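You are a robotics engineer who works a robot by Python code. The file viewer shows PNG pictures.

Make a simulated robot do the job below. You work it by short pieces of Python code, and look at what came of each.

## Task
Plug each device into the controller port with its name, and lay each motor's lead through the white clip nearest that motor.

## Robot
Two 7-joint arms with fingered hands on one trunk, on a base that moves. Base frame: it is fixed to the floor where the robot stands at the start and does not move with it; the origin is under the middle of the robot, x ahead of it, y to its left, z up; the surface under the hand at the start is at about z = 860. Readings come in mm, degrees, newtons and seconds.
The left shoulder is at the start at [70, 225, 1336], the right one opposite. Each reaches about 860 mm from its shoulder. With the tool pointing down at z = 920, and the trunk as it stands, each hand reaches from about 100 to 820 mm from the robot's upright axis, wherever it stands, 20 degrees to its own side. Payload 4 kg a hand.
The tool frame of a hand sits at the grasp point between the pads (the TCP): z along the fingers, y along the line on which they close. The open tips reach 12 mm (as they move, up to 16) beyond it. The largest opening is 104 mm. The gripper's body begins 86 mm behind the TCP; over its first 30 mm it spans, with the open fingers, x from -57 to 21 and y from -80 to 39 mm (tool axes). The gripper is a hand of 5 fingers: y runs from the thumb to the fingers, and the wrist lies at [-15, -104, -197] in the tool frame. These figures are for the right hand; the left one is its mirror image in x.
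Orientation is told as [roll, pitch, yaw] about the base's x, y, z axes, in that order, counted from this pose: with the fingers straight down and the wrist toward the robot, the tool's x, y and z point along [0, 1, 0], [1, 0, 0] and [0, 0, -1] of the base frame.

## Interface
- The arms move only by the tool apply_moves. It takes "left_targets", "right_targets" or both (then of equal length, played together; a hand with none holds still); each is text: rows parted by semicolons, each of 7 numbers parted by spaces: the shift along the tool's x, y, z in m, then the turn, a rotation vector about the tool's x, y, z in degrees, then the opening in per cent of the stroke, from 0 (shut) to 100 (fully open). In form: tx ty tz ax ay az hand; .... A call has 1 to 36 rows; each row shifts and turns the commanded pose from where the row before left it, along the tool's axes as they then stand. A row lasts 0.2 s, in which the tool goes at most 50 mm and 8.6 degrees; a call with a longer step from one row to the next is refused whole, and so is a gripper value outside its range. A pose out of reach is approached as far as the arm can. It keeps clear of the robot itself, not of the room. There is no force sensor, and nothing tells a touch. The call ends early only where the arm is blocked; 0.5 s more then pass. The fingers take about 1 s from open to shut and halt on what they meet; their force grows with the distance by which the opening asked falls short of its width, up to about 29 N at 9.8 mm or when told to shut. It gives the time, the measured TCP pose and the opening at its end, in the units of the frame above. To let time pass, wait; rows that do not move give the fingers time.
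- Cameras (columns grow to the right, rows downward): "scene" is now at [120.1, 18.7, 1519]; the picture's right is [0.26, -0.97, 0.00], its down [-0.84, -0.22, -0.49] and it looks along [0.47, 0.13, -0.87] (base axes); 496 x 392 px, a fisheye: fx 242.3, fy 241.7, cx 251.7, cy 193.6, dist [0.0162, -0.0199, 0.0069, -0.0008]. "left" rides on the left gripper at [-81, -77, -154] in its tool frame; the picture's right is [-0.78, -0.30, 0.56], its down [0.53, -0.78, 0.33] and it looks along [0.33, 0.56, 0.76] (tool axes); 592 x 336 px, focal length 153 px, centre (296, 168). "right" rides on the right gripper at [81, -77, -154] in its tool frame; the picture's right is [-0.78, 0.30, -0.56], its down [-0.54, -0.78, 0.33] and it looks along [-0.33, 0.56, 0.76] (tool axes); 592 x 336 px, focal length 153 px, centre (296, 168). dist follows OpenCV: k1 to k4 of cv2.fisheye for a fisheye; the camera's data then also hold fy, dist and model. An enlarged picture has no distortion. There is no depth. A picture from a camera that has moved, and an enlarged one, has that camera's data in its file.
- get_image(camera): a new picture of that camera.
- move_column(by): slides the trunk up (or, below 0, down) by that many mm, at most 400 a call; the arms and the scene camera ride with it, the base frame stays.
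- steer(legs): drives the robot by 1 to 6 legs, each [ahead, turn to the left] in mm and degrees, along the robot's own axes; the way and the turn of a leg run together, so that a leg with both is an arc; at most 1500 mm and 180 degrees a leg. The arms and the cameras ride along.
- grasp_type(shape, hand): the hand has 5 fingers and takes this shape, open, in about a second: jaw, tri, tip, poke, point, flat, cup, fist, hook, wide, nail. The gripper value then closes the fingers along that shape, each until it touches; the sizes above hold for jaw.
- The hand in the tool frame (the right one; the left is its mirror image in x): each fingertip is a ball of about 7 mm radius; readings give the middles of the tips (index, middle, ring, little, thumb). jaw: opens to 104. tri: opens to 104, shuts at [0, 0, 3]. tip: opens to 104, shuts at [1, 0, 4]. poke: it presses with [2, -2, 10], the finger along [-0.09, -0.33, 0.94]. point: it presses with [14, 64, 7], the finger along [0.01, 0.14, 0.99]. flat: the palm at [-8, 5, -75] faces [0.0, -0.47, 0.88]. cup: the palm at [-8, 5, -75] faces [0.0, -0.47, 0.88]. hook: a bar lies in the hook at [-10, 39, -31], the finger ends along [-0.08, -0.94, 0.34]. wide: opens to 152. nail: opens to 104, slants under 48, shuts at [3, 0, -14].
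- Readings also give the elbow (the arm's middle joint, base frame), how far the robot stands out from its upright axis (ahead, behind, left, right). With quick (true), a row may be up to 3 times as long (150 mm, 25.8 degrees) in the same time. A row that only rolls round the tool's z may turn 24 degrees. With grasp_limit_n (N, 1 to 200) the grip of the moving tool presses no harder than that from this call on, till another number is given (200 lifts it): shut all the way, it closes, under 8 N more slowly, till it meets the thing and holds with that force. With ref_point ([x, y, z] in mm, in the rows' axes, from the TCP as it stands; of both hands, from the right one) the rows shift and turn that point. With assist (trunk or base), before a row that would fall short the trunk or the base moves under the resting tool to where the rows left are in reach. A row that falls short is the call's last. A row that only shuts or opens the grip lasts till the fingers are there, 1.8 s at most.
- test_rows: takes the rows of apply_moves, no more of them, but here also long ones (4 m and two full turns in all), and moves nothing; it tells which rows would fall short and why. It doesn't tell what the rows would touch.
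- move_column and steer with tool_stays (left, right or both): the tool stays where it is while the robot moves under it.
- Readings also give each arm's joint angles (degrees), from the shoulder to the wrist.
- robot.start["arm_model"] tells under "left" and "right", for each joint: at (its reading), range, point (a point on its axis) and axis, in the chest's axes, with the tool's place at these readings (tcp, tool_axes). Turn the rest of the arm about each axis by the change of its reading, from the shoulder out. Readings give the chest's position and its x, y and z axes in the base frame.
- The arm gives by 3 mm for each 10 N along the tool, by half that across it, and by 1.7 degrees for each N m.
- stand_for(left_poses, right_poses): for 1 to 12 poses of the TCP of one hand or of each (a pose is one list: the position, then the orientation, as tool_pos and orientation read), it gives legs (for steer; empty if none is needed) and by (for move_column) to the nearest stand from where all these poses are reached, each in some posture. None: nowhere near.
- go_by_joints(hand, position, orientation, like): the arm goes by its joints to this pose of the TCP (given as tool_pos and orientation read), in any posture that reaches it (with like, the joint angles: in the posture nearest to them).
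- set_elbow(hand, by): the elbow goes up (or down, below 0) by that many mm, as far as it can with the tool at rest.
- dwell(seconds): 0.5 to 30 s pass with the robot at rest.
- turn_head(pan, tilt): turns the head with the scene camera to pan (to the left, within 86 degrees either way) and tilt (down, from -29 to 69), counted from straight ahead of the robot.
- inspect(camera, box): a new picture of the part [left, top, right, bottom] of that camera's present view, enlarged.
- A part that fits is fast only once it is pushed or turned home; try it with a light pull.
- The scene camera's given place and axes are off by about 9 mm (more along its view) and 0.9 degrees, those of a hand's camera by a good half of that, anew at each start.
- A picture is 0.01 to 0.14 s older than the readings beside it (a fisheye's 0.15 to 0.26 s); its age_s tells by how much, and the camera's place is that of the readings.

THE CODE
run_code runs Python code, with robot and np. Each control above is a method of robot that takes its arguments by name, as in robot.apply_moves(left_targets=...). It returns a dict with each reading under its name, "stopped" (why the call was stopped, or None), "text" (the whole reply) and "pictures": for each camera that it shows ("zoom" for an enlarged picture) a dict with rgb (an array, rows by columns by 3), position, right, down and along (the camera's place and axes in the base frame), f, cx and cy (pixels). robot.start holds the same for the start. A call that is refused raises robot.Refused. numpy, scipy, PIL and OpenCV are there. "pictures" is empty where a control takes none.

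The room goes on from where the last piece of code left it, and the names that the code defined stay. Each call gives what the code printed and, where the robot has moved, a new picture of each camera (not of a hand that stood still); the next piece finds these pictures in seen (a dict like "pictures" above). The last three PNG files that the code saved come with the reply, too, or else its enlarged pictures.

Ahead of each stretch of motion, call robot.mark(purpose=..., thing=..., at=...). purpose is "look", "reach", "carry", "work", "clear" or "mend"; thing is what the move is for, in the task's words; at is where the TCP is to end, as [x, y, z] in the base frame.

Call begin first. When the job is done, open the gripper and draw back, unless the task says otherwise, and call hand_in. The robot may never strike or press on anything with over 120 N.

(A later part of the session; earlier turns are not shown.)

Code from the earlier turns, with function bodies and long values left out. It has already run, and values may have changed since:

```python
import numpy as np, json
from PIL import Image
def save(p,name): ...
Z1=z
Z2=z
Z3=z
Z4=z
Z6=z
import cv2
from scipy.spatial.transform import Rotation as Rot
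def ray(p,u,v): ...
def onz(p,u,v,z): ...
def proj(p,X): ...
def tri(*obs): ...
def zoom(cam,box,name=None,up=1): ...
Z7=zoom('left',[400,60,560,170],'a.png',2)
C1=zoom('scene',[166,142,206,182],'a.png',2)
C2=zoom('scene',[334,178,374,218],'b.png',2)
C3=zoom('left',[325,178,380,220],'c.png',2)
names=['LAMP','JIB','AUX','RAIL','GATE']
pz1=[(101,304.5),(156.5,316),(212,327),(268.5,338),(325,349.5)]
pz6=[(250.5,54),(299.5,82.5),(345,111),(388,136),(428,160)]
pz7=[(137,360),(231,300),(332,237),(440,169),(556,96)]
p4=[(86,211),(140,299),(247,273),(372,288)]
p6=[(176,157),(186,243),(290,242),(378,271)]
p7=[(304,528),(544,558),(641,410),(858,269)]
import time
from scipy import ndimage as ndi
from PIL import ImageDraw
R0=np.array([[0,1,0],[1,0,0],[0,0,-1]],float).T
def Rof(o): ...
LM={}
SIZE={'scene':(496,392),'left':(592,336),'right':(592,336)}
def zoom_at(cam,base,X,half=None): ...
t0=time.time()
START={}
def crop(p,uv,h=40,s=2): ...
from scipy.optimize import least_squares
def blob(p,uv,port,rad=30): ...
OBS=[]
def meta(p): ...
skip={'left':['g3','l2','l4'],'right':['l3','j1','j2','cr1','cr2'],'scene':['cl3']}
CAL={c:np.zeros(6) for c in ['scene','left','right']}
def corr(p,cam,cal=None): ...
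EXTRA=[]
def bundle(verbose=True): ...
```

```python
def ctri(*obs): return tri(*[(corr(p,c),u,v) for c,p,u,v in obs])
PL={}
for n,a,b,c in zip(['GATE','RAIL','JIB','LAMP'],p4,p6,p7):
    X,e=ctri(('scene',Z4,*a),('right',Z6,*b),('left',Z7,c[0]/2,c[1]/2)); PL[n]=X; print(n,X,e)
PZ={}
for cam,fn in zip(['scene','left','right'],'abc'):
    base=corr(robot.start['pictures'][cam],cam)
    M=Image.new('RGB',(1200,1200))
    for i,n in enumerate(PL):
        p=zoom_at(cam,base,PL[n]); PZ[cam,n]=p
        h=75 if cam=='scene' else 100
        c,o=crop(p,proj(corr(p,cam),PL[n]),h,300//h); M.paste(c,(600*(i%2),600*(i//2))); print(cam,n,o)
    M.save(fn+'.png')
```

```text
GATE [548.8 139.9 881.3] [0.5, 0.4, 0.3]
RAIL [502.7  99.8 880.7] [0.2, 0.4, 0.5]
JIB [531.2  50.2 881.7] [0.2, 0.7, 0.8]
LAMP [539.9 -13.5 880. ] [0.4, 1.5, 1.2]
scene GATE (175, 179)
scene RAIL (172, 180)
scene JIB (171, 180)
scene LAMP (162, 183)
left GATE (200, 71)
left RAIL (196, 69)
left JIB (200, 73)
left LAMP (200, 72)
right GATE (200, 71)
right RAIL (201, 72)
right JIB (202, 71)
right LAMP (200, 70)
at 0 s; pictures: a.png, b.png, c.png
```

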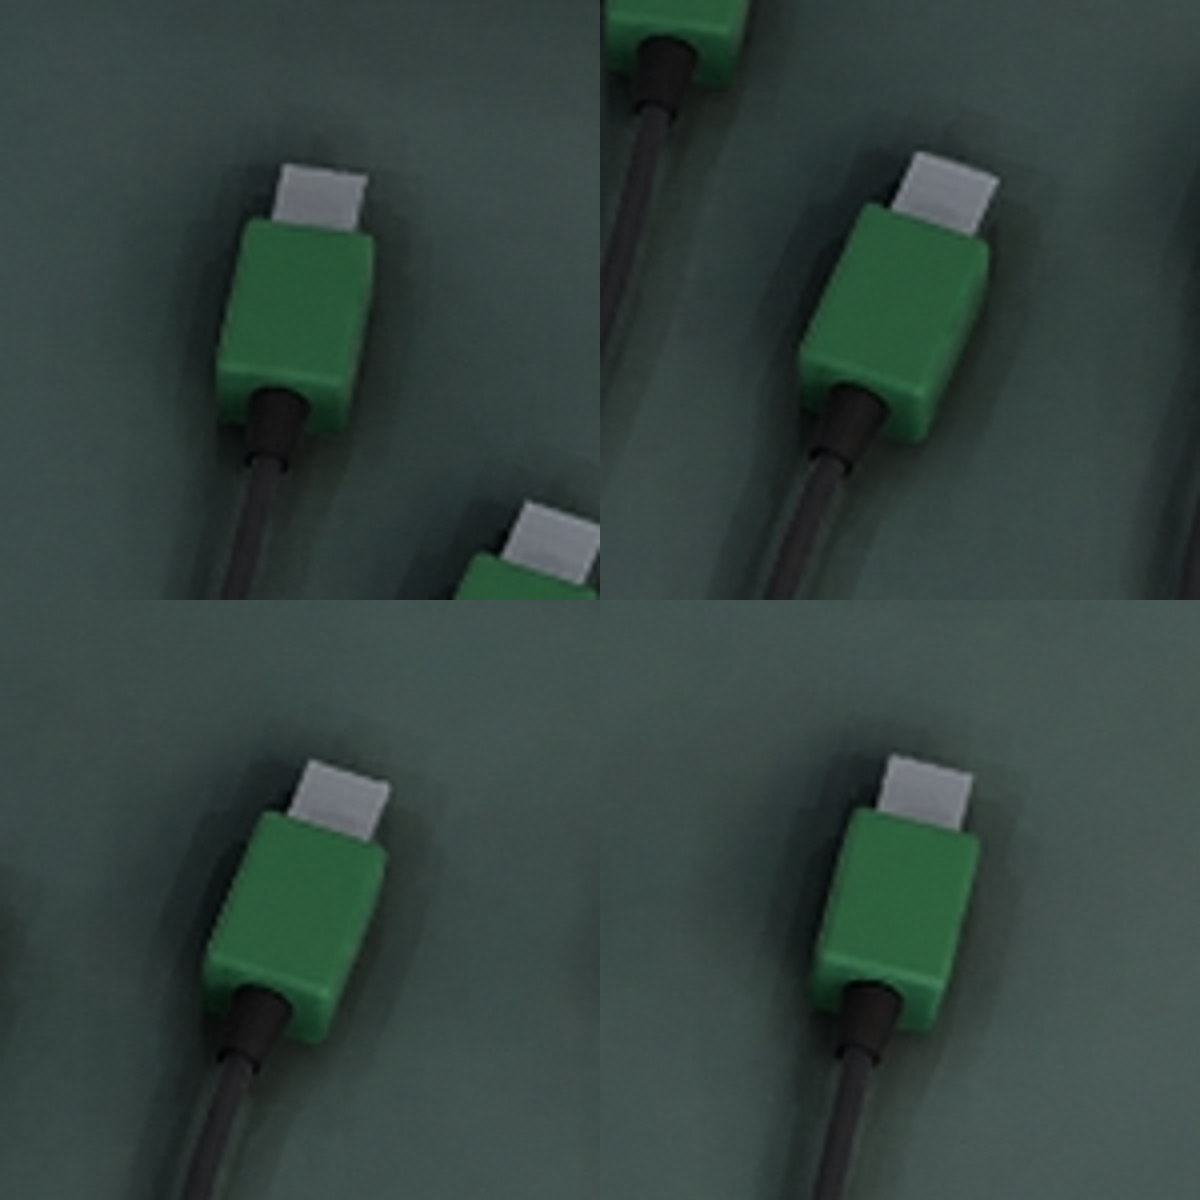

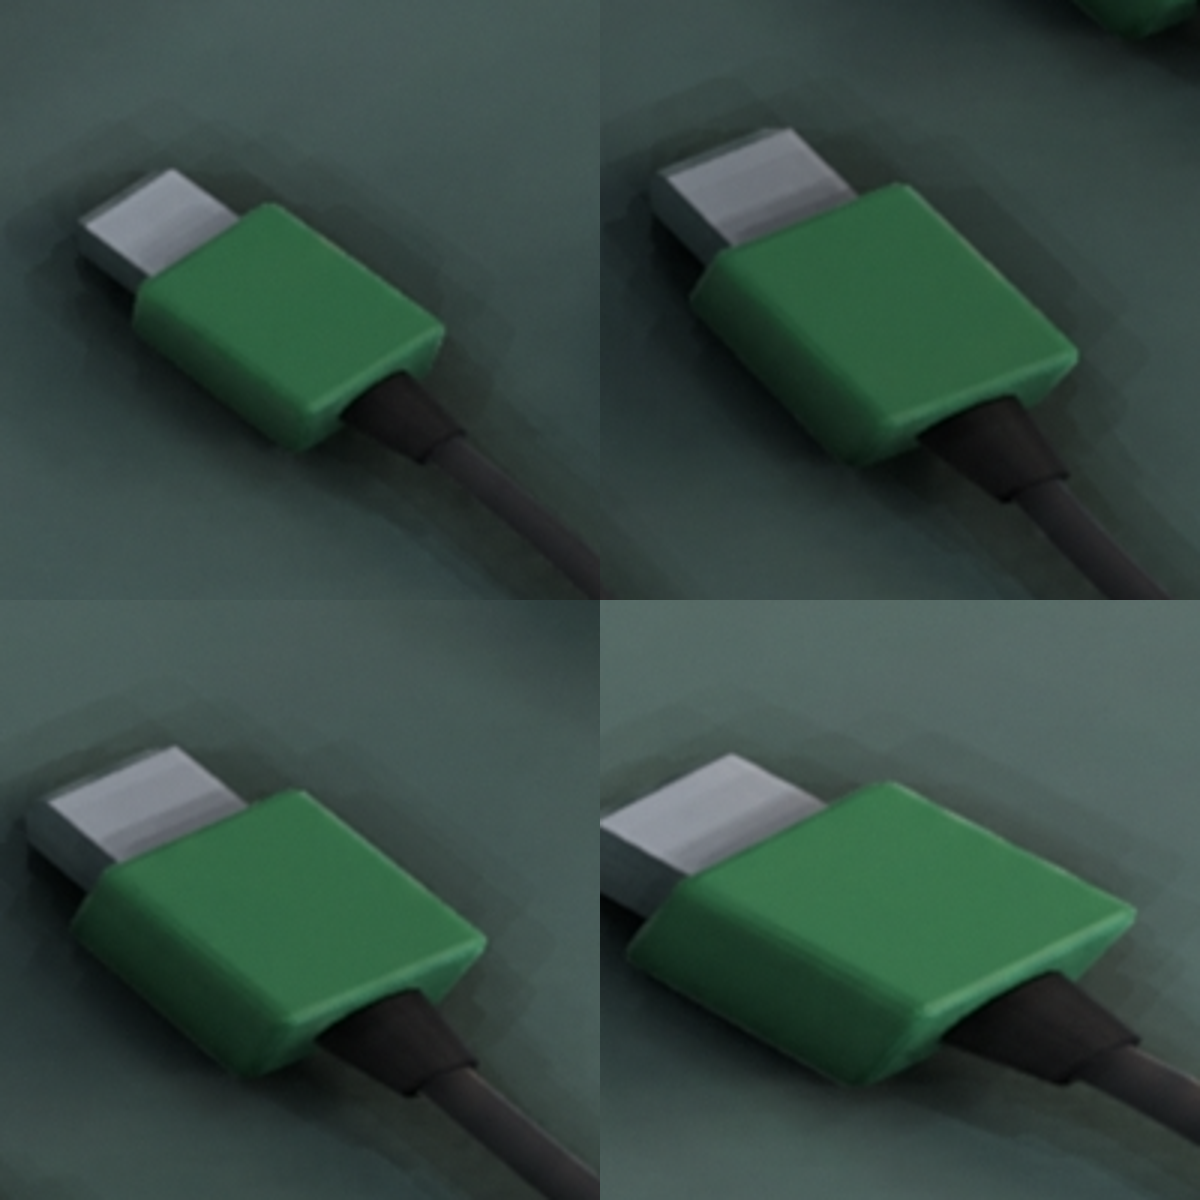

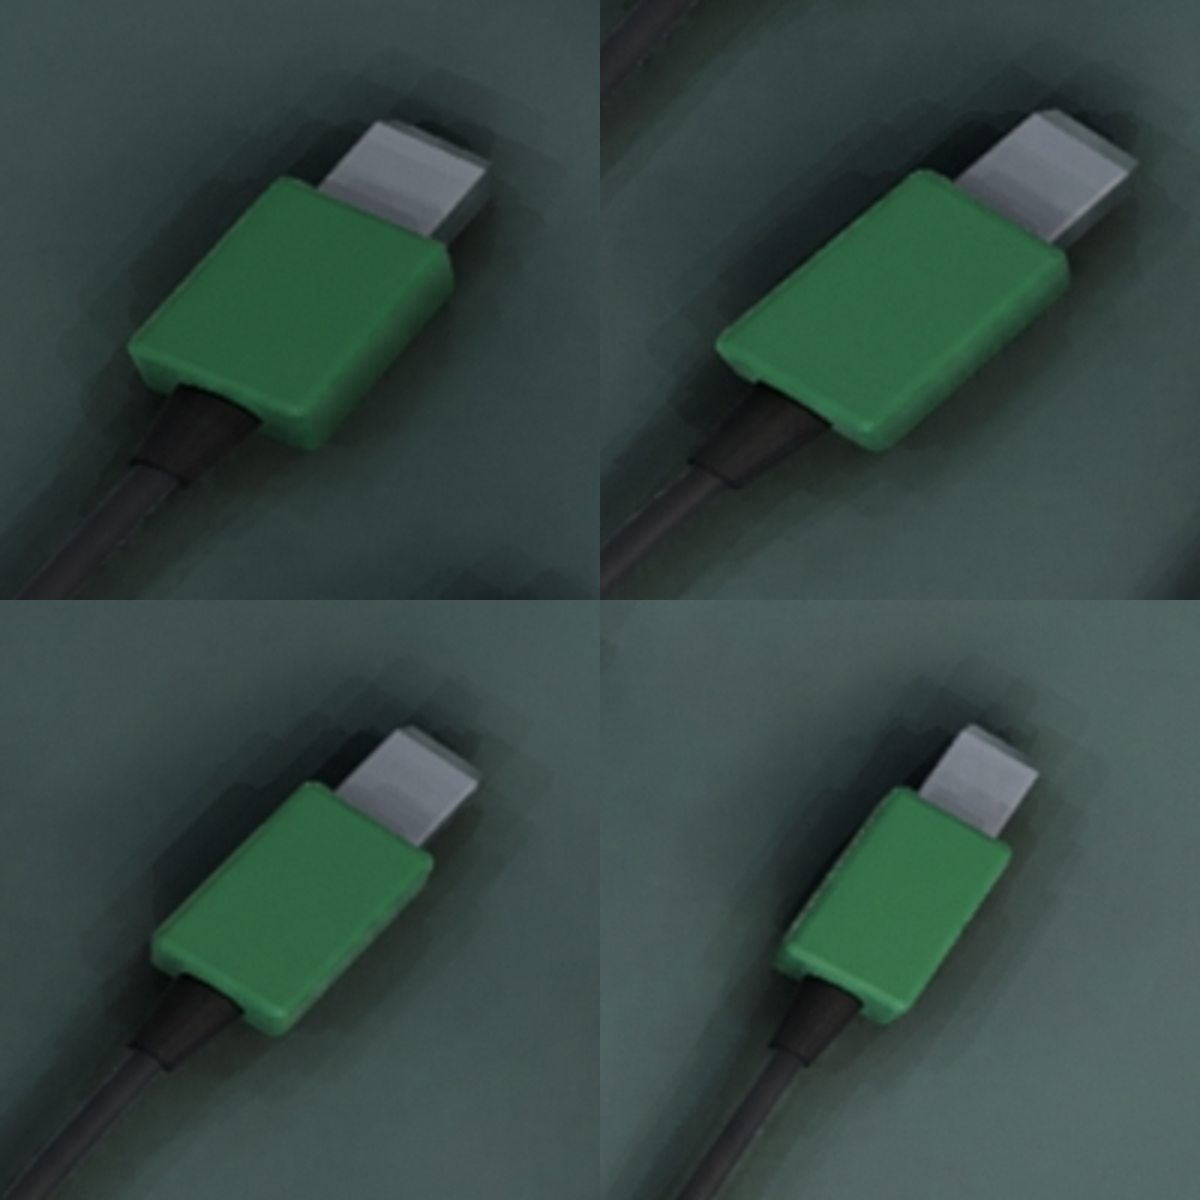

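```python
off={('scene','GATE'):(175,179),('scene','RAIL'):(172,180),('scene','JIB'):(171,180),('scene','LAMP'):(162,183),
('left','GATE'):(200,71),('left','RAIL'):(196,69),('left','JIB'):(200,73),('left','LAMP'):(200,72),
('right','GATE'):(200,71),('right','RAIL'):(201,72),('right','JIB'):(202,71),('right','LAMP'):(200,70)}
def mo(cam,n,x,y):
    s=4 if cam=='scene' else 3;o=off[cam,n];return (cam,PZ[cam,n],o[0]+(x%600)/s,o[1]+(y%600)/s)
NT={'GATE':[[(283,163),(86,222),(377,122)],[(368,174),(172,169),(485,170)]],
'RAIL':[[(918,151),(667,176),(1038,113)],[(1000,179),(791,128),(1129,172)]],
'JIB':[[(310,759),(47,802),(401,729)],[(391,784),(177,746),(475,783)]],
'LAMP':[[(891,755),None,(965,729)],[(974,774),(733,754),(1036,774)]]}
for n in NT:
    P=[ctri(*[mo(c,n,*q) for c,q in zip(['scene','left','right'],cs) if q]) for cs in NT[n]]
    d=P[0][0]-P[1][0];print(n,P,np.linalg.norm(d).round(2),np.degrees(np.arctan2(-d[0],d[1])).round(1))
def greenmask(p):
    a=p['rgb'].astype(np.float32)+3
    s=(a[...,1]-0.5*(a[...,0]+a[...,2]))/(a[...,1])
    return cv2.GaussianBlur(s,(0,0),0.8)
def green_contour(p,uv,th=0.3):
    s=greenmask(p);L,n=ndi.label(s>th)
    best=None
    for i in range(1,n+1):
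        m=L==i
        if m.sum()<150: continue
        d=np.min(np.linalg.norm(np.argwhere(m)[:,::-1]-uv,axis=1))
        if best is None or d<best[0]: best=(d,m)
    m=ndi.binary_dilation(best[1],iterations=2)
    S=cv2.resize((s*m).astype(np.float32),None,fx=4,fy=4,interpolation=cv2.INTER_LINEAR)
    cs,_=cv2.findContours((S>th).astype(np.uint8),cv2.RETR_EXTERNAL,cv2.CHAIN_APPROX_NONE)
    c=max(cs,key=len)[:,0,:]
    return (c+0.5)/4
sph=np.array([[x,y,z] for x in(-1,0,1) for y in(-1,0,1) for z in(-1,0,1) if x or y or z],float);sph/=np.linalg.norm(sph,axis=1)[:,None]
sg=np.array([[x,y,z] for x in(-1,1) for y in(-1,1) for z in(-1,1)],float)
def support_res(pc,cont,pos,R,dim,r,nd=36):
    # planes through the camera that touch the outline; distance of the rounded box to them (mm)
    out=[];C=pos+(sg*(np.array(dim)/2-r))@R.T-pc['position']
    for a in np.arange(nd)*2*np.pi/nd:
        n2=np.array([np.cos(a),np.sin(a)]);h=(cont@n2).max()
        k=(h-n2@[pc['cx'],pc['cy']])/pc['f']
        N=n2[0]*pc['right']+n2[1]*pc['down']-k*pc['along'];N/=np.linalg.norm(N)
        out.append((C@N).max()+r)
    return np.array(out)
CT={k:green_contour(p,proj(corr(p,k[0]),PL[k[1]])) for k,p in PZ.items()}
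def fit_table_plugs(keys=None):
    ns=list(PL)
    def res(x):
        r=[]
        for i,n in enumerate(ns):
            R=Rot.from_euler('ZYX',x[4+6*i+3:4+6*i+6],degrees=True).as_matrix()
            for cam in CAL: r.append(support_res(corr(PZ[cam,n],cam),CT[cam,n],x[4+6*i:4+6*i+3],R,x[:3],x[3]))
        return np.concatenate(r)
    x0=np.concatenate([[28,20,14,1.5]]+[list(PL[n]-[0,0,7])+[0,0,0] for n in ns])
    s=least_squares(res,x0,loss='soft_l1',f_scale=0.3)
    print('dims',s.x[:4].round(2),'rms',np.sqrt((s.fun**2).mean()).round(2))
    out={n:s.x[4+6*i:10+6*i] for i,n in enumerate(ns)}
    for n in ns: print(n,out[n].round(1))
    return out,s.x[:4]
PP,DIM=fit_table_plugs()
# port size
for cam in CAL:
    p=START[cam]['AUX'];pc=corr(p,cam);g=p['rgb'].astype(np.float32).mean(2)
    ys=np.arange(-12,12,0.1);zs=np.arange(-8,8,0.1)
    def samp(X): 
        u,v=proj(pc,X);return ndi.map_coordinates(g,[[v-0.5],[u-0.5]],order=1)[0]
    a=np.array([samp(LM['AUX']+[0,y,0]) for y in ys]);b=np.array([samp(LM['AUX']+[0,0,z]) for z in zs])
    print(cam,(a<(a.min()+a.max())/2).sum()*.1,(b<(b.min()+b.max())/2).sum()*.1)
for a,b in [((415,452),(496,372)),((545,475),(655,291)),((441,401),(457,300)),((568,424),(612,217)),((557,541),(700,337)),((580,492),(655,265)),((538,605),(745,415))]:
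    print('clip',ctri(('scene',C1,a[0]/2,a[1]/2),('left',C3,b[0]/2,b[1]/2)))
```

```text
GATE [(array([572.4, 148.8, 878.8]), [0.1, 0.2, 0.2]), (array([573.4, 137.2, 878.5]), [0.4, 0.2, 0.2])] 11.65 4.9
RAIL [(array([527.3, 103.2, 878.2]), [0.0, 0.0, 0.0]), (array([525.7,  91.7, 878.4]), [0.1, 0.0, 0.1])] 11.61 -7.9
JIB [(array([556.1,  53.5, 878.2]), [0.2, 0.2, 0.1]), (array([554.1,  42.3, 879.1]), [0.2, 0.1, 0.1])] 11.41 -10.1
LAMP [(array([564.5,  -8.6, 878. ]), [0.0, 0.0]), (array([563.3, -19.9, 879. ]), [0.3, 0.1, 0.1])] 11.41 -6.1
dims [25.99 17.66 14.56  2.09] rms 0.19
GATE [549.2 141.1 874.2   5.5  -0.6  -1.8]
RAIL [502.6 100.5 874.6  -6.4   0.2  -0. ]
JIB [531.5  50.6 874.5  -6.2  -0.4  -0.4]
LAMP [540.2 -13.3 874.5  -1.9  -1.1  -0.9]
scene 13.100000000000001 9.4
left 13.0 9.0
right 13.100000000000001 8.9
clip (array([526.2, 371.1, 888.1]), [0.3, 0.3])
clip (array([525.7, 341.4, 890.3]), [0.1, 0.1])
clip (array([540. , 371.1, 888.3]), [0.2, 0.2])
clip (array([539.4, 341.5, 890.6]), [0.1, 0.1])
clip (array([520.4, 340.7, 874.3]), [0.3, 0.3])
clip (array([534.5, 341.3, 873.1]), [0.2, 0.2])
clip (array([507.6, 341.5, 868. ]), [0.3, 0.3])
at 0 s; pictures: none, as the robot has not moved
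```

```python
S0=corr(robot.start['pictures']['scene'],'scene')
def topview(pics,z,xr=(250,760),yr=(-380,540),s=1.3):
    xs=np.arange(xr[1],xr[0],-1/s);ys=np.arange(yr[1],yr[0],-1/s)
    X,Y=np.meshgrid(xs,ys,indexing='ij');P=np.stack([X,Y,np.full_like(X,z)],-1)
    out=np.zeros(X.shape+(3,),np.uint8)
    for p in pics:
        D=P-p['position'];c=np.stack([D@p['right'],D@p['down'],D@p['along']],-1)
        u=(p['cx']+p['f']*c[...,0]/c[...,2]-0.5).astype(np.float32);v=(p['cy']+p['f']*c[...,1]/c[...,2]-0.5).astype(np.float32)
        H,W=p['rgb'].shape[:2];ok=(u>0)&(v>0)&(u<W-1)&(v<H-1)&(c[...,2]>0)
        im=cv2.remap(p['rgb'],u,v,cv2.INTER_LINEAR);out[ok]=im[ok]
    out=(255*(out/255.)**0.75).astype(np.uint8)
    im=Image.fromarray(out);d=ImageDraw.Draw(im)
    for x in range(int(np.ceil(xr[0]/50)*50),int(xr[1]),50):
        d.text((0,(xr[1]-x)*s-5),str(x),fill=(255,255,0))
        for y in range(int(np.ceil(yr[0]/50)*50),int(yr[1]),50):
            a,b=(yr[1]-y)*s,(xr[1]-x)*s;d.line([a-2,b,a+2,b],fill=(255,255,0));d.line([a,b-2,a,b+2],fill=(255,255,0))
    for y in range(int(np.ceil(yr[0]/50)*50),int(yr[1]),50): d.text(((yr[1]-y)*s-8,0),str(y),fill=(255,255,0))
    return im
tiles=[corr(zoom('scene',[l,t,l+120,t+120]),'scene') for l in (105,205,305) for t in (90,180)]
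topview(tiles,869.5).save('a.png')
AM=robot.start['arm_model']
def fk(side,q):
    m=AM[side];R=np.eye(3);t=np.zeros(3);pts=[]
    for a,p,ax,qq in zip(m['at'],m['point'],m['axis'],q):
        p=np.array(p);pts.append(R@p+t)
        Rj=Rot.from_rotvec(np.array(ax)/np.linalg.norm(ax)*np.radians(qq-a)).as_matrix()
        t=R@(p-Rj@p)+t;R=R@Rj
    return R@np.array(m['tcp'])+t,R@np.array(m['tool_axes']).T,pts
def ik(side,pos,R,chest=(0,0,1334.3),head=0,q0=None,w=0.02):
    Rc=Rot.from_euler('z',head,degrees=True).as_matrix()
    p=Rc.T@(np.array(pos)-chest);Rt=Rc.T@R;rg=np.array(AM[side]['range']);mid=rg.mean(1);hw=(rg[:,1]-rg[:,0])/2
    def res(q):
        a,b,_=fk(side,q);return np.concatenate([a-p,Rot.from_matrix(b@Rt.T).as_rotvec()*200,w*10*((q-mid)/hw)**3])
    s=least_squares(res,np.array(AM[side]['at'] if q0 is None else q0,float),bounds=(rg[:,0],rg[:,1]),max_nfev=60)
    return s.x.round(0),round(float(np.linalg.norm(s.fun[:6])),1),(Rc@fk(side,s.x)[2][3]+chest).round(0)
poses=[[531,50,880,0,0,84],[612,110,914,0,0,90],[502,100,880,0,0,84],[612,38,914,0,0,90],[549,141,880,0,0,95],[612,3,914,0,0,90],[540,-13,880,0,0,88],[612,145,914,0,0,90]]
print(robot.stand_for(left_poses=poses))
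for chest,head in [((0,0,1334),0),((0,0,1234),0),((0,0,1334),-30),((0,-200,1334),0)]:
    print(chest,head)
    for P in [poses[i] for i in (1,2,5,6)]: print('  ',P,ik('left',P[:3],Rof(P[3:]),chest,head))
```

```text
{'stopped': None, 'text': 'legs: [[0.0, -45.0], [106.1, 0.0], [0.0, 30.0]]\nby: 0.0', 'legs': [[0.0, -45.0], [106.1, 0.0], [0.0, 30.0]], 'by': 0.0, 'pictures': {}}
(0, 0, 1334) 0
   [612, 110, 914, 0, 0, 90] (array([  47.,  -15.,  -21.,   41.,  -29., -104.,  110.]), 0.0, array([ 315.,  133., 1131.]))
   [502, 100, 880, 0, 0, 84] (array([  22.,  -12.,  -27.,   75.,  -37., -112.,  103.]), 0.0, array([ 207.,  148., 1043.]))
   [612, 3, 914, 0, 0, 90] (array([ 67., -23., -90.,  14.,  48., -94., 132.]), 12.4, array([ 342.,   78., 1218.]))
   [540, -13, 880, 0, 0, 88] (array([  48.,  -20.,  -51.,   35.,   -1., -107.,  131.]), 0.0, array([ 303.,   95., 1139.]))
(0, 0, 1234) 0
   [612, 110, 914, 0, 0, 90] (array([  48.,  -20.,  -10.,   56.,  -45., -115.,   95.]), 0.0, array([ 313.,  109., 1042.]))
   [502, 100, 880, 0, 0, 84] (array([  21.,  -23.,  -16.,   88.,  -57., -115.,   83.]), 5.9, array([198.,  91., 960.]))
   [612, 3, 914, 0, 0, 90] (array([  68.,  -21.,  -53.,   27.,   11., -112.,  125.]), 0.0, array([ 354.,   91., 1131.]))
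   [540, -13, 880, 0, 0, 88] (array([  39.,  -23.,  -30.,   58.,  -31., -115.,  112.]), 33.0, array([ 274.,   87., 1014.]))
(0, 0, 1334) -30
   [612, 110, 914, 0, 0, 90] (array([  26.,   -8.,   24.,   84.,  -56., -106.,   86.]), 0.0, array([ 296.,   47., 1048.]))
   [502, 100, 880, 0, 0, 84] (array([   5.,  -11.,   12.,  103.,  -51., -108.,   88.]), 0.0, array([ 185.,   84., 1012.]))
   [612, 3, 914, 0, 0, 90] (array([  33.,  -13.,   16.,   71.,  -57., -110.,   99.]), 0.0, array([ 308.,    5., 1075.]))
   [540, -13, 880, 0, 0, 88] (array([  21.,  -14.,    6.,   81.,  -52., -113.,  104.]), 0.0, array([ 247.,   25., 1042.]))
(0, -200, 1334) 0
   [612, 110, 914, 0, 0, 90] (array([  38.,    1.,   -6.,   61.,  -33., -100.,   89.]), 0.0, array([ 288.,   30., 1086.]))
   [502, 100, 880, 0, 0, 84] (array([  15.,    6.,  -11.,   90.,  -30., -104.,   86.]), 0.0, array([ 176.,   54., 1022.]))
   [612, 3, 914, 0, 0, 90] (array([  41.,   -6.,  -17.,   55.,  -30., -105.,  100.]), 0.0, array([ 299.,  -13., 1099.]))
   [540, -13, 880, 0, 0, 88] (array([  25.,   -7.,  -16.,   73.,  -37., -107.,   97.]), 0.0, array([ 227.,  -23., 1047.]))
at 0 s; pictures: scene, a.png
```

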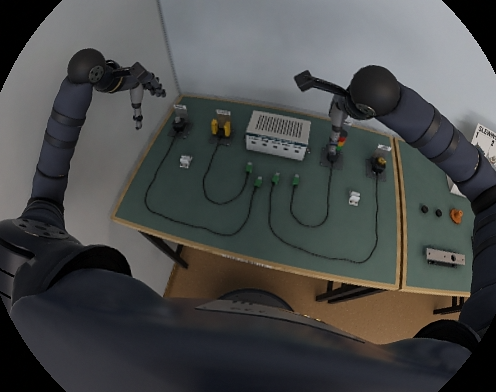

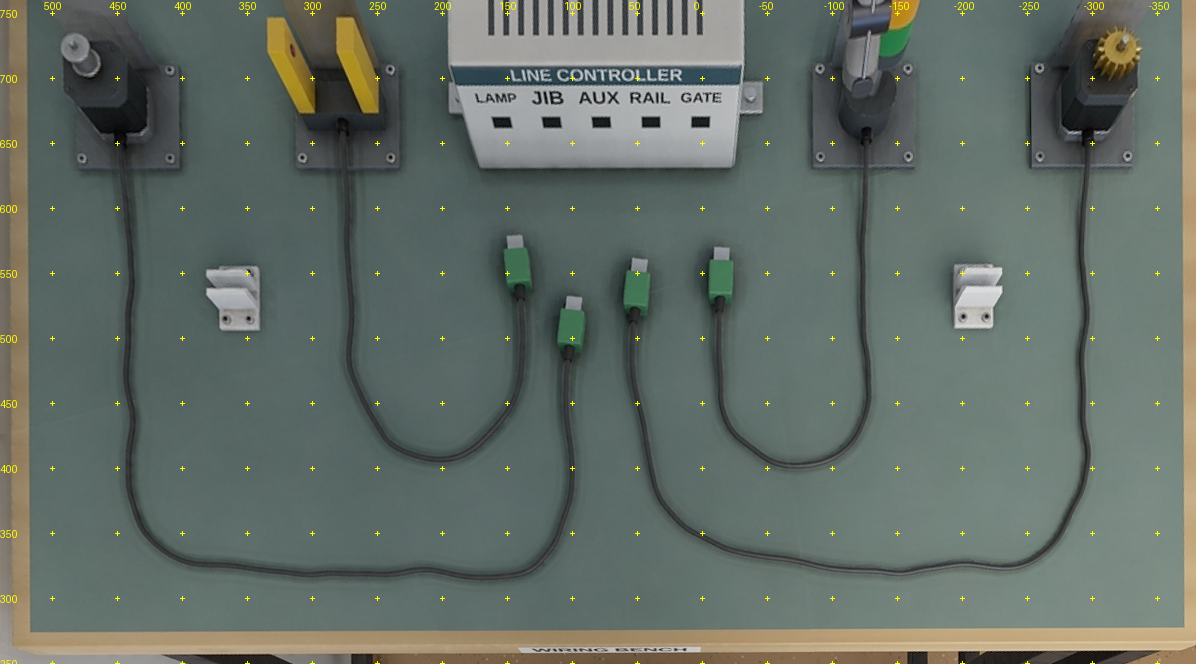

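```python
for t in (35,45):
    print('tilt',t)
    for P in [[531,50,877],[612,110,914],[502,100,877],[612,38,914],[549,141,877],[612,3,914],[540,-13,877],[612,145,914]]:
        print('  ',P,'R',ik('right',P,Rof([-t,0,90])),'L',ik('left',P,Rof([t,0,-90])))
H1=zoom('scene',[285,55,400,170],'a.png',2)
H2=zoom('scene',[70,40,180,150],'b.png',2)
H3=zoom('right',[250,110,400,270],'c.png',2)
```

```text
tilt 35
   [531, 50, 877] R (array([  65.,   20., -109.,   87., -164.,   25., -166.]), 0.0, array([ 354., -318., 1193.])) L (array([ 29.,  31., -57.,  94.,  45., -37., -55.]), 0.0, array([ 219.,  380., 1083.]))
   [612, 110, 914] R (array([  80.,    1., -125.,   66., -148.,   12., -157.]), 0.0, array([ 393., -216., 1267.])) L (array([ 42.,  35., -60.,  83.,  70., -36., -71.]), 0.0, array([ 266.,  398., 1132.]))
   [502, 100, 877] R (array([  58.,   14., -102.,   87., -164.,   33., -172.]), 0.4, array([ 343., -288., 1159.])) L (array([ 22.,  39., -52., 101.,  49., -36., -60.]), 0.0, array([ 181.,  419., 1091.]))
   [612, 38, 914] R (array([  80.,   13., -123.,   75., -153.,   11., -160.]), 0.0, array([ 388., -284., 1269.])) L (array([ 47.,  27., -68.,  81.,  59., -34., -58.]), 0.0, array([ 294.,  360., 1132.]))
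   [549, 141, 877] R (array([  70.,    2., -116.,   72., -161.,   23., -157.]), 0.0, array([ 376., -218., 1211.])) L (array([ 28.,  41., -54.,  91.,  65., -34., -73.]), 0.0, array([ 204.,  427., 1110.]))
   [612, 3, 914] R (array([  81.,   18., -123.,   78., -154.,    9., -161.]), 0.0, array([ 382., -313., 1271.])) L (array([ 48.,  23., -71.,  79.,  55., -34., -52.]), 0.0, array([ 307.,  337., 1133.]))
   [540, -13, 877] R (array([  66.,   28., -110.,   90., -164.,   19., -168.]), 0.0, array([ 342., -365., 1208.])) L (array([ 37.,  24., -69.,  88.,  37., -35., -41.]), 0.0, array([ 263.,  343., 1093.]))
   [612, 145, 914] R (array([  80.,   -5., -128.,   61., -144.,   11., -157.]), 0.0, array([ 390., -179., 1267.])) L (array([ 40.,  38., -58.,  82.,  75., -37., -78.]), 0.0, array([ 253.,  415., 1135.]))
tilt 45
   [531, 50, 877] R (array([  64.,   19., -107.,   87., -164.,   28., -172.]), 26.6, array([ 352., -316., 1188.])) L (array([ 23.,  31., -56.,  96.,  31., -29., -53.]), 0.0, array([ 195.,  382., 1072.]))
   [612, 110, 914] R (array([  66.,    8., -104.,   71., -164.,   23., -172.]), 1.1, array([ 368., -252., 1195.])) L (array([ 38.,  37., -61.,  86.,  60., -26., -69.]), 0.0, array([ 247.,  408., 1124.]))
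   [502, 100, 877] R (array([  62.,   13., -106.,   87., -164.,   34., -172.]), 30.0, array([ 354., -279., 1174.])) L (array([ 16.,  39., -51., 102.,  36., -27., -58.]), 0.0, array([ 157.,  420., 1082.]))
   [612, 38, 914] R (array([  68.,   19., -106.,   79., -164.,   19., -172.]), 4.3, array([ 363., -313., 1209.])) L (array([ 42.,  29., -67.,  85.,  44., -27., -52.]), 0.0, array([ 275.,  367., 1117.]))
   [549, 141, 877] R (array([  62.,    4., -105.,   73., -164.,   28., -172.]), 18.0, array([ 358., -230., 1172.])) L (array([ 25.,  42., -56.,  94.,  56., -22., -71.]), 0.0, array([ 188.,  435., 1108.]))
   [612, 3, 914] R (array([  69.,   24., -107.,   82., -164.,   17., -172.]), 5.7, array([ 357., -340., 1217.])) L (array([ 44.,  24., -70.,  83.,  38., -28., -45.]), 0.0, array([ 289.,  344., 1117.]))
   [540, -13, 877] R (array([  66.,   28., -109.,   91., -164.,   22., -172.]), 27.7, array([ 341., -363., 1206.])) L (array([ 29.,  23., -62.,  91.,  22., -31., -42.]), 0.0, array([ 226.,  338., 1066.]))
   [612, 145, 914] R (array([  66.,    2., -106.,   65., -164.,   23., -170.]), 0.0, array([ 370., -217., 1195.])) L (array([ 36.,  40., -58.,  86.,  69., -26., -79.]), 0.0, array([ 234.,  424., 1127.]))
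at 0 s; pictures: a.png, b.png, c.png
```

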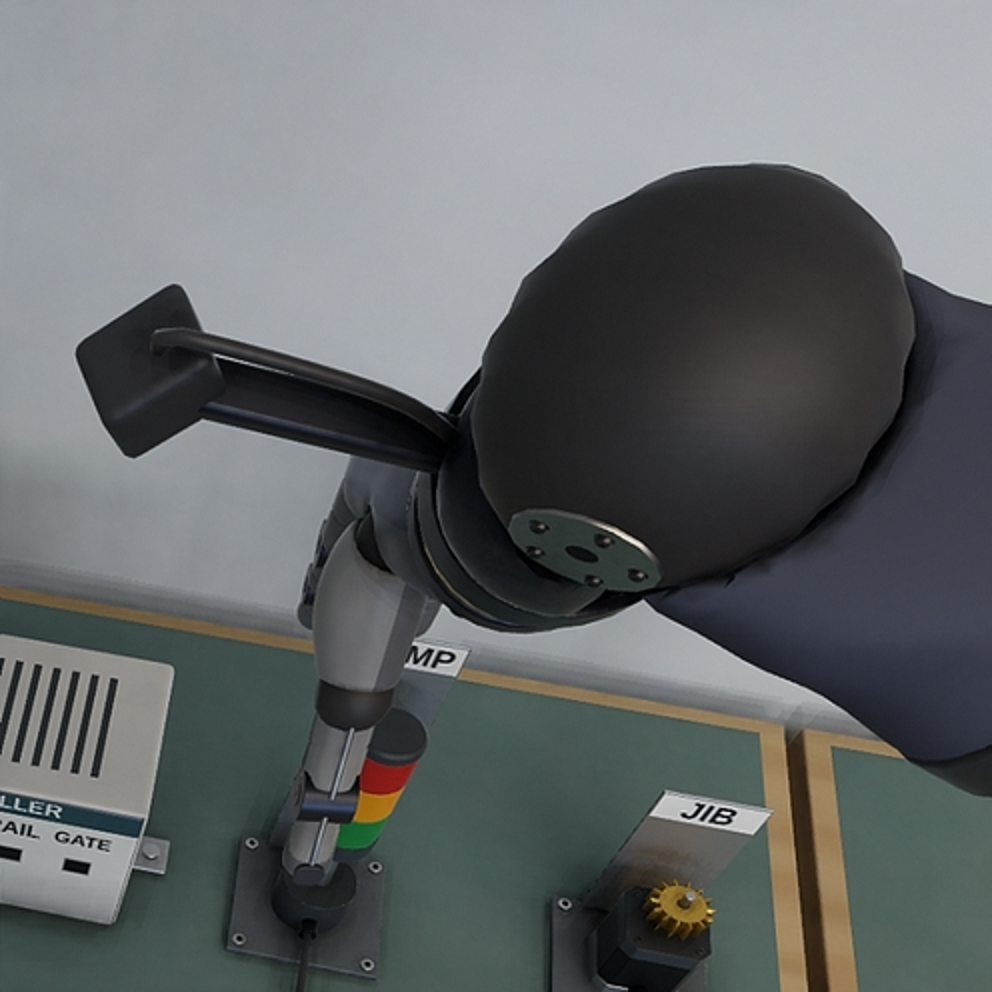

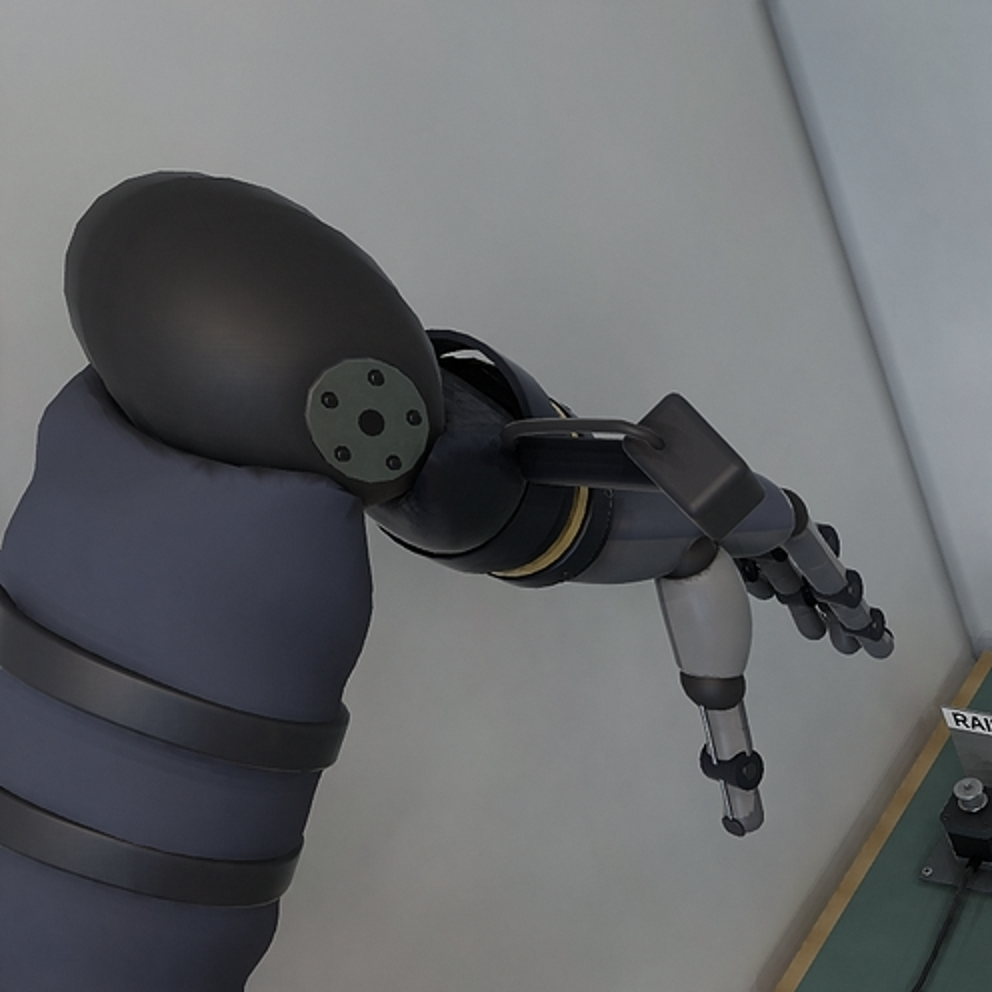

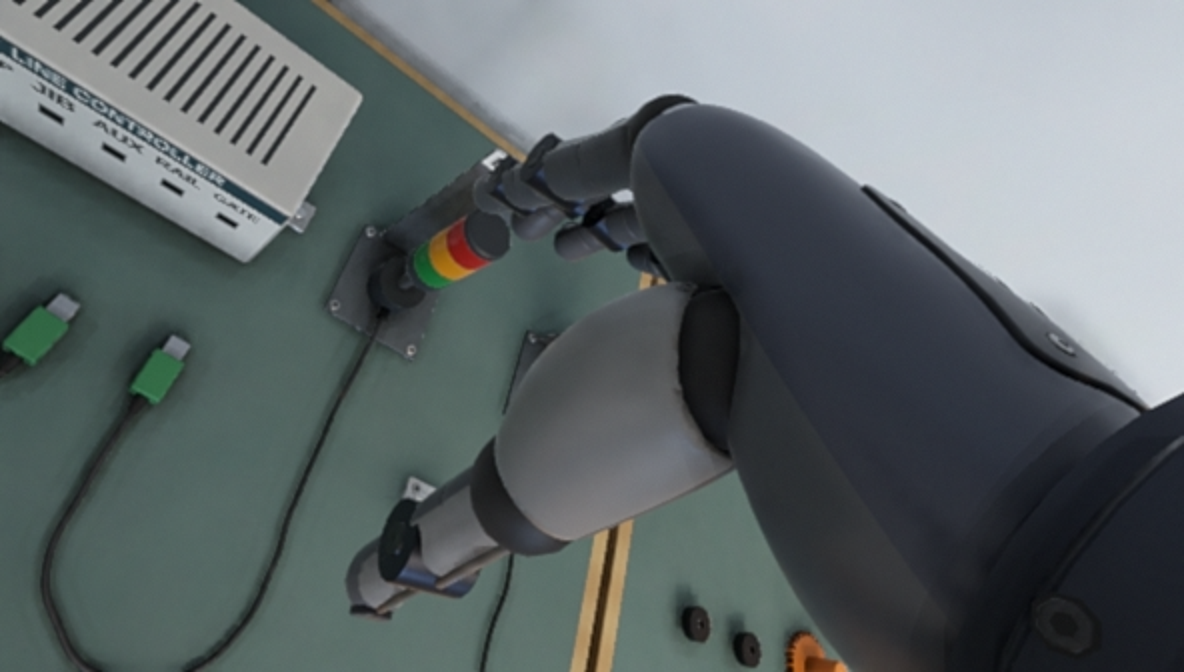

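```python
robot.mark(purpose='reach',thing='JIB plug',at=[531,50,877])
r=robot.grasp_type(shape='tip',hand='left'); print(r['text']); ST=r
H2=zoom('scene',[105,50,180,140],'a.png',2)
H3=zoom('left',[192,110,342,270],'b.png',2)
```

```text
time: 0.9
left_tool_pos: [485.4, 371.1, 1146.0]
left_orientation: [0.0, 0.1, 0.0]
left_opening: 103.2
left_shape: tip
left_fingertips: [[-0.3, 58.0, 3.0], [8.9, -2.6, -42.9], [24.7, -6.9, -50.4], [36.0, -9.4, -54.9], [0.1, -59.2, 1.7]]
left_joint angles: [19.5, 52.4, 4.0, 121.1, 51.1, -95.2, 22.0]
left_elbow: [154.1, 487.1, 1155.7]
right_tool_pos: [523.7, -63.4, 1133.6]
right_orientation: [-0.1, 0.1, -0.1]
right_opening: 103.9
right_shape: jaw
right_fingertips: [[6.6, 58.5, 3.2], [-11.2, 58.9, 3.0], [-28.6, 58.8, 0.3], [-42.6, 56.8, -18.9], [-0.6, -59.2, 1.8]]
right_joint angles: [72.9, 29.9, -71.7, 114.9, -136.5, 96.6, -105.7]
right_elbow: [352.4, -372.1, 1253.5]
trunk travel left (down, up): [-831.0, 109.0]
robot x, y, heading: [1.1, -2.5, -0.1]
stands out: [600.0, 270.0, 566.0, 443.0]
chest position: [-0.5, 0.1, 1334.3]
chest axes: [[1.0, 0.0, -0.0001], [0.0, 1.0, -0.0001], [0.0001, 0.0001, 1.0]]
head pan, tilt: [14.8, 60.6]
at 1 s; pictures: scene, a.png, b.png
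```

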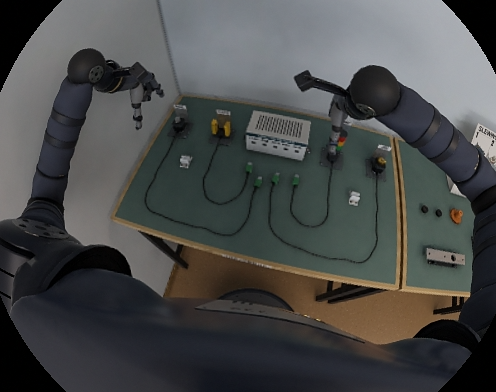

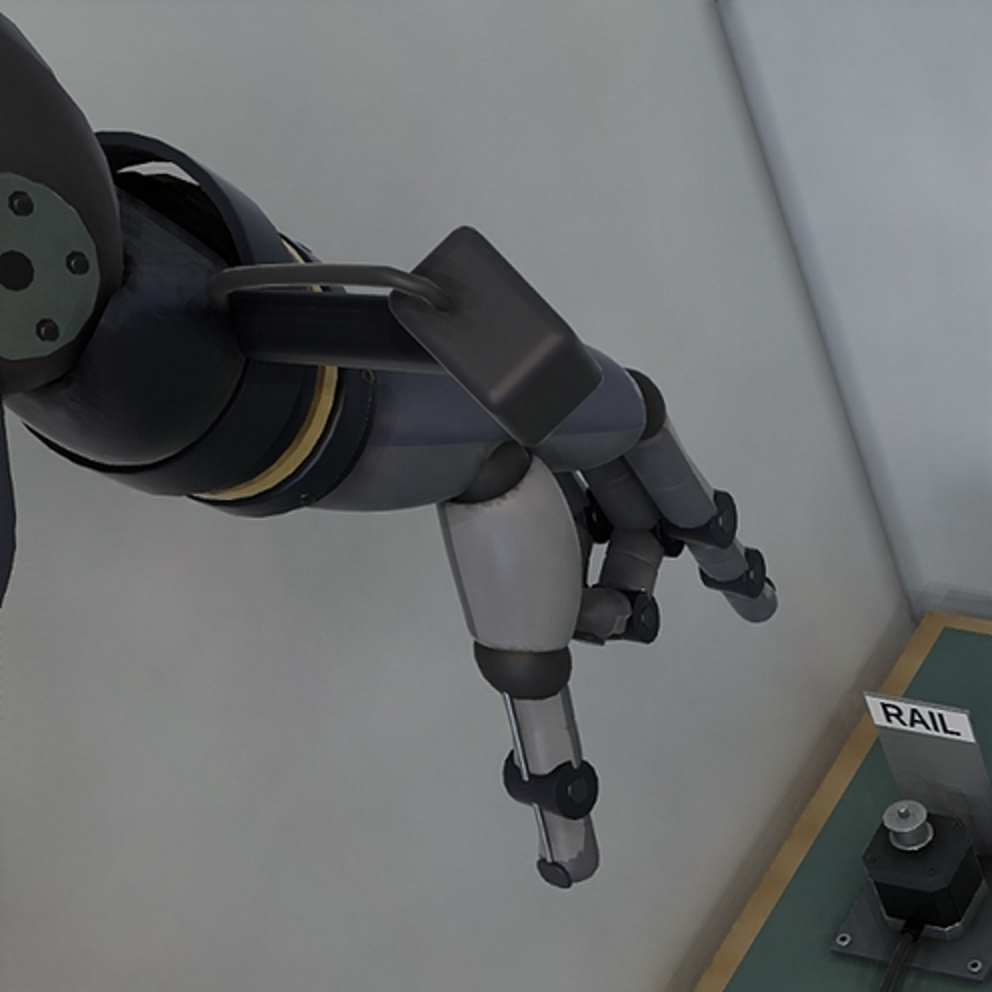

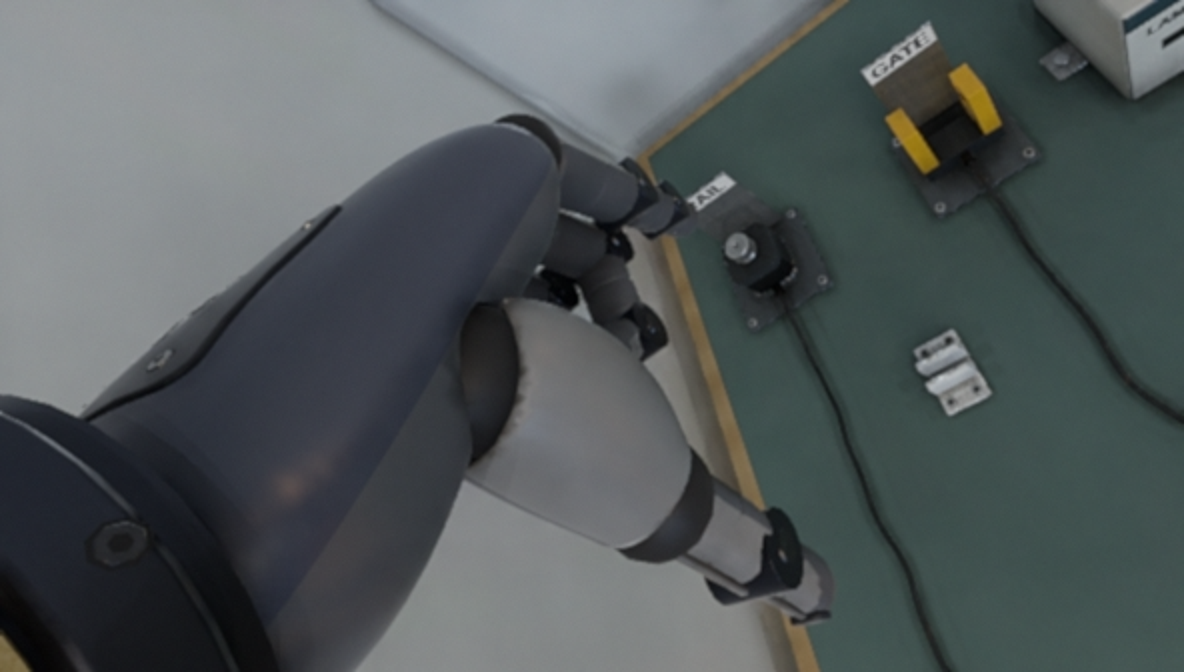

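```python
from scipy.spatial.transform import Slerp
from scipy.interpolate import PchipInterpolator
CMD={'left':[np.array(ST['left_tool_pos'],float),Rof(ST['left_orientation']),100.],'right':[np.array(ST['right_tool_pos'],float),Rof(ST['right_orientation']),100.]}
def pose(h): return np.array(ST[h+'_tool_pos'],float),Rof(ST[h+'_orientation'])
def toR(o): return o if np.shape(o)==(3,3) else Rof(o)
def plan(h,wps,n=None,v=35.,w=7.,ease=True):
    p0,Rr,g0=CMD[h];P=[p0];Rs=[Rr];G=[g0]
    for wp in wps:
        P.append(np.array(wp[0],float));Rs.append(Rs[-1] if wp[1] is None else toR(wp[1]));G.append(G[-1] if len(wp)<3 or wp[2] is None else wp[2])
    c=[0]
    for i in range(1,len(P)):
        a=np.degrees(Rot.from_matrix(Rs[i]@Rs[i-1].T).magnitude())
        c.append(c[-1]+max(np.linalg.norm(P[i]-P[i-1])/v,a/w,0.3))
    c=np.array(c)
    if n is None: n=int(np.ceil(c[-1]*(1.25 if ease else 1)))+(1 if ease else 0)
    s=np.arange(1,n+1)/n
    if ease: s=0.6*s+0.4*(3*s**2-2*s**3)
    s=np.clip(s*c[-1],0,c[-1])
    PP_=PchipInterpolator(c,np.array(P))(s);RR=Slerp(c,Rot.from_matrix(np.array(Rs)))(s).as_matrix();GG=np.interp(s,c,G)
    return list(zip(PP_,RR,GG))
def rows(h,seq):
    p,R,_=CMD[h];out=[]
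    for q,Q,g in seq:
        t=R.T@(q-p)/1000;a=Rot.from_matrix(R.T@Q).as_rotvec(degrees=True)
        out.append(' '.join('%.6f'%x for x in t)+' '+' '.join('%.4f'%x for x in a)+' %.2f'%g);p,R=q,Q
    return '; '.join(out)
def show(h):
    p,R=pose(h);print(h,'pos',p,'ori',ST[h+'_orientation'],'open',ST[h+'_opening'],'err',(p-CMD[h][0]).round(1),Rot.from_matrix(R@CMD[h][1].T).as_rotvec(degrees=True).round(2),'q',ST[h+'_joint angles'],'tips',ST[h+'_fingertips'][0],ST[h+'_fingertips'][4])
def run(left=None,right=None,test=False,**kw):
    global ST
    a={}
    if left: a['left_targets']=rows('left',left)
    if right: a['right_targets']=rows('right',right)
    if test: print(robot.test_rows(**a)['text']); return
    ST=robot.apply_moves(**a,**kw)
    print('t',ST['time'],'stopped',ST['stopped'],'chest',ST['chest position'])
    if ST['stopped'] or 'short' in ST['text']: print(ST['text'])
    for h,s in (('left',left),('right',right)):
        if s: CMD[h]=[np.array(s[-1][0]),s[-1][1],s[-1][2]]; show(h)
    return ST
L=plan('left',[([480,175,1020],[22,0,-62],60)],n=14)
Rr=plan('right',[([555,-245,1015],[0,0,45],100)],n=14)
run(L,Rr,test=True)
print(ik('right',[555,-245,1015],Rof([0,0,45])))
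def campose(h,p,R):
    s=1 if h=='right' else -1
    A=np.array([[-0.7758*s,0.2959,-0.5573*s],[-0.535*s,-0.7769,0.332],[-0.3348*s,0.5557,0.7611]])
    if h=='left': A[0]=[-0.776,-0.2971,0.5563]
    return dict(position=p+R@np.array([80.5*s,-77,-154]),right=R@A[0],down=R@A[1],along=R@A[2],f=152.6,cx=296,cy=168)
cp=campose('right',np.array([555,-245,1015.]),Rof([0,0,45]))
for n in names: print(n,proj(cp,LM[n]))
```

```text
right hand would fall short: row 13, 14 (row 13: joint 7 at its end (1 is at the shoulder); short by 11.0 mm and 2.0 degrees; another posture of the arm reaches the last pose; with assist the robot looks for a place from which the rows are in reach)
left fingertips at the last pose, as now bent (base frame): [[508.0, 124.0, 1017.0], [472.0, 174.0, 1063.0], [480.0, 184.0, 1075.0], [487.0, 189.0, 1085.0], [453.0, 227.0, 1018.0]]
right fingertips at the last pose, as now bent (base frame): [[592.0, -200.0, 1012.0], [605.0, -211.0, 1011.0], [617.0, -223.0, 1015.0], [626.0, -235.0, 1034.0], [514.0, -287.0, 1013.0]]
(array([ 113.,   48., -147.,  102.,  -90.,   12., -172.]), 14.3, array([ 287., -463., 1409.]))
LAMP [241.40517081  42.69209565]
JIB [245.63315006  54.52278718]
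AUX [249.98527768  66.71902733]
RAIL [254.47760634  79.30327387]
GATE [259.10437     92.24116717]
at 1 s; pictures: scene
```

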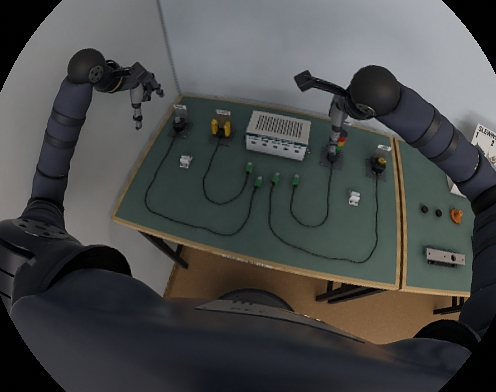

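```python
print('lamp top',ctri(('scene',Z3,143,116),('right',Z6,640,150)) if False else onz(corr(Z3,'scene'),143,116,990))
o,d=ray(corr(Z3,'scene'),143,116);print('lamp top',o+d*(670-o[0])/d[0])
o,d=ray(corr(Z3,'scene'),340,155);print('jib sign',o+d*(705-o[0])/d[0])
q0=np.array(ST['right_joint angles'])
for tgt,ori in [([545,-255,1030],[0,0,45])]:
  for qi in ([30,50,-40,100,50,-70,0],[60,40,-80,100,40,-70,20]):
    q1,e,el=ik('right',tgt,Rof(ori),q0=qi);print(q1,e,el)
  for s in np.linspace(0,1,9):
        p,R,pts=fk('right',q0+s*(q1-q0));p=p+[0,0,1334.3];print(round(s,2),p.round(0),R[:,2].round(2),(p+R@[81,-77,-154]).round(0))
for P,o in [([480,-292,872],[0,0,90]),([480,-292,872],[0,0,70]),([532,-170,880],[0,0,0])]:
    print(ik('right',P,Rof(o),q0=q1))
```

```text
lamp top [ 680.04757391 -127.11253036  990.        ]
lamp top [ 670.         -124.45314477  999.40278994]
jib sign [ 705.         -287.67733523  963.95727979]
[ 36.  52. -35. 100.  71. -66. -16.] 0.0 [ 209. -478. 1173.]
[ 56.  61. -64. 100.  81. -52. -12.] 0.0 [ 219. -505. 1243.]
0.0 [ 523.  -64. 1131.] [-0.  0. -1.] [ 446.   17. 1286.]
0.12 [ 457.   -0. 1119.] [-0.39  0.44 -0.81] [ 459.    1. 1310.]
0.25 [ 420.   48. 1177.] [-0.54  0.79 -0.28] [ 500.  -40. 1326.]
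0.38 [ 451.   56. 1264.] [-0.27  0.91  0.32] [ 550. -100. 1308.]
0.5 [ 541.   11. 1316.] [0.32 0.72 0.62] [ 577. -165. 1253.]
0.62 [ 638.  -75. 1294.] [0.85 0.33 0.41] [ 561. -213. 1189.]
0.75 [ 682. -169. 1204.] [ 0.98 -0.03 -0.17] [ 513. -238. 1149.]
0.88 [ 645. -235. 1097.] [ 0.63 -0.15 -0.76] [ 463. -245. 1150.]
1.0 [ 547. -256. 1032.] [-0.  0. -1.] [ 435. -253. 1186.]
(array([ 41.,  53., -63.,  76., 106., -62., -86.]), 0.0, array([ 217., -478., 1181.]))
(array([ 37.,  58., -62.,  85., 101., -47., -66.]), 0.0, array([ 190., -497., 1189.]))
(array([ 38.,  41., -68., 100.,  17., -63.,  65.]), 0.0, array([ 239., -425., 1133.]))
at 1 s; pictures: none, as the robot has not moved
```

```python
robot.mark(purpose='look',thing='controller ports',at=[545,-255,1030])
try:
    ST=robot.go_by_joints(hand='right',position=[545,-255,1030],orientation=[0,0,45],like=[40,53,-42,100,73,-62,-16]);print(ST['text'])
    CMD['right']=[np.array([545,-255,1030.]),Rof([0,0,45]),100.]
except robot.Refused as ex: print('refused',ex)
```

```text
time: 6.0
left_tool_pos: [485.7, 371.0, 1145.9]
left_orientation: [0.0, 0.1, 0.0]
left_opening: 104.1
left_shape: tip
left_fingertips: [[-0.6, 58.3, 2.2], [9.0, -2.6, -47.2], [25.4, -7.2, -55.0], [36.2, -7.7, -60.9], [-0.3, -59.7, 2.7]]
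left_joint angles: [19.6, 52.4, 4.0, 121.1, 51.1, -95.2, 22.0]
left_elbow: [154.1, 487.1, 1155.7]
right_tool_pos: [545.1, -255.0, 1030.1]
right_orientation: [0.1, 0.1, 45.2]
right_opening: 103.5
right_shape: jaw
right_fingertips: [[6.6, 58.5, 3.2], [-11.2, 58.9, 3.0], [-28.6, 58.8, 0.3], [-42.6, 56.8, -18.9], [-0.6, -59.2, 1.8]]
right_joint angles: [39.5, 54.3, -40.6, 100.2, 73.4, -63.0, -15.1]
right_elbow: [213.2, -484.8, 1190.8]
trunk travel left (down, up): [-831.0, 109.0]
robot x, y, heading: [1.1, -2.5, -0.1]
stands out: [626.0, 270.0, 566.0, 565.0]
chest position: [-0.4, 0.0, 1333.9]
chest axes: [[1.0, 0.0, -0.0001], [0.0, 1.0, 0.0], [0.0001, 0.0, 1.0]]
head pan, tilt: [14.8, 60.6]
at 6 s; pictures: scene, right
```

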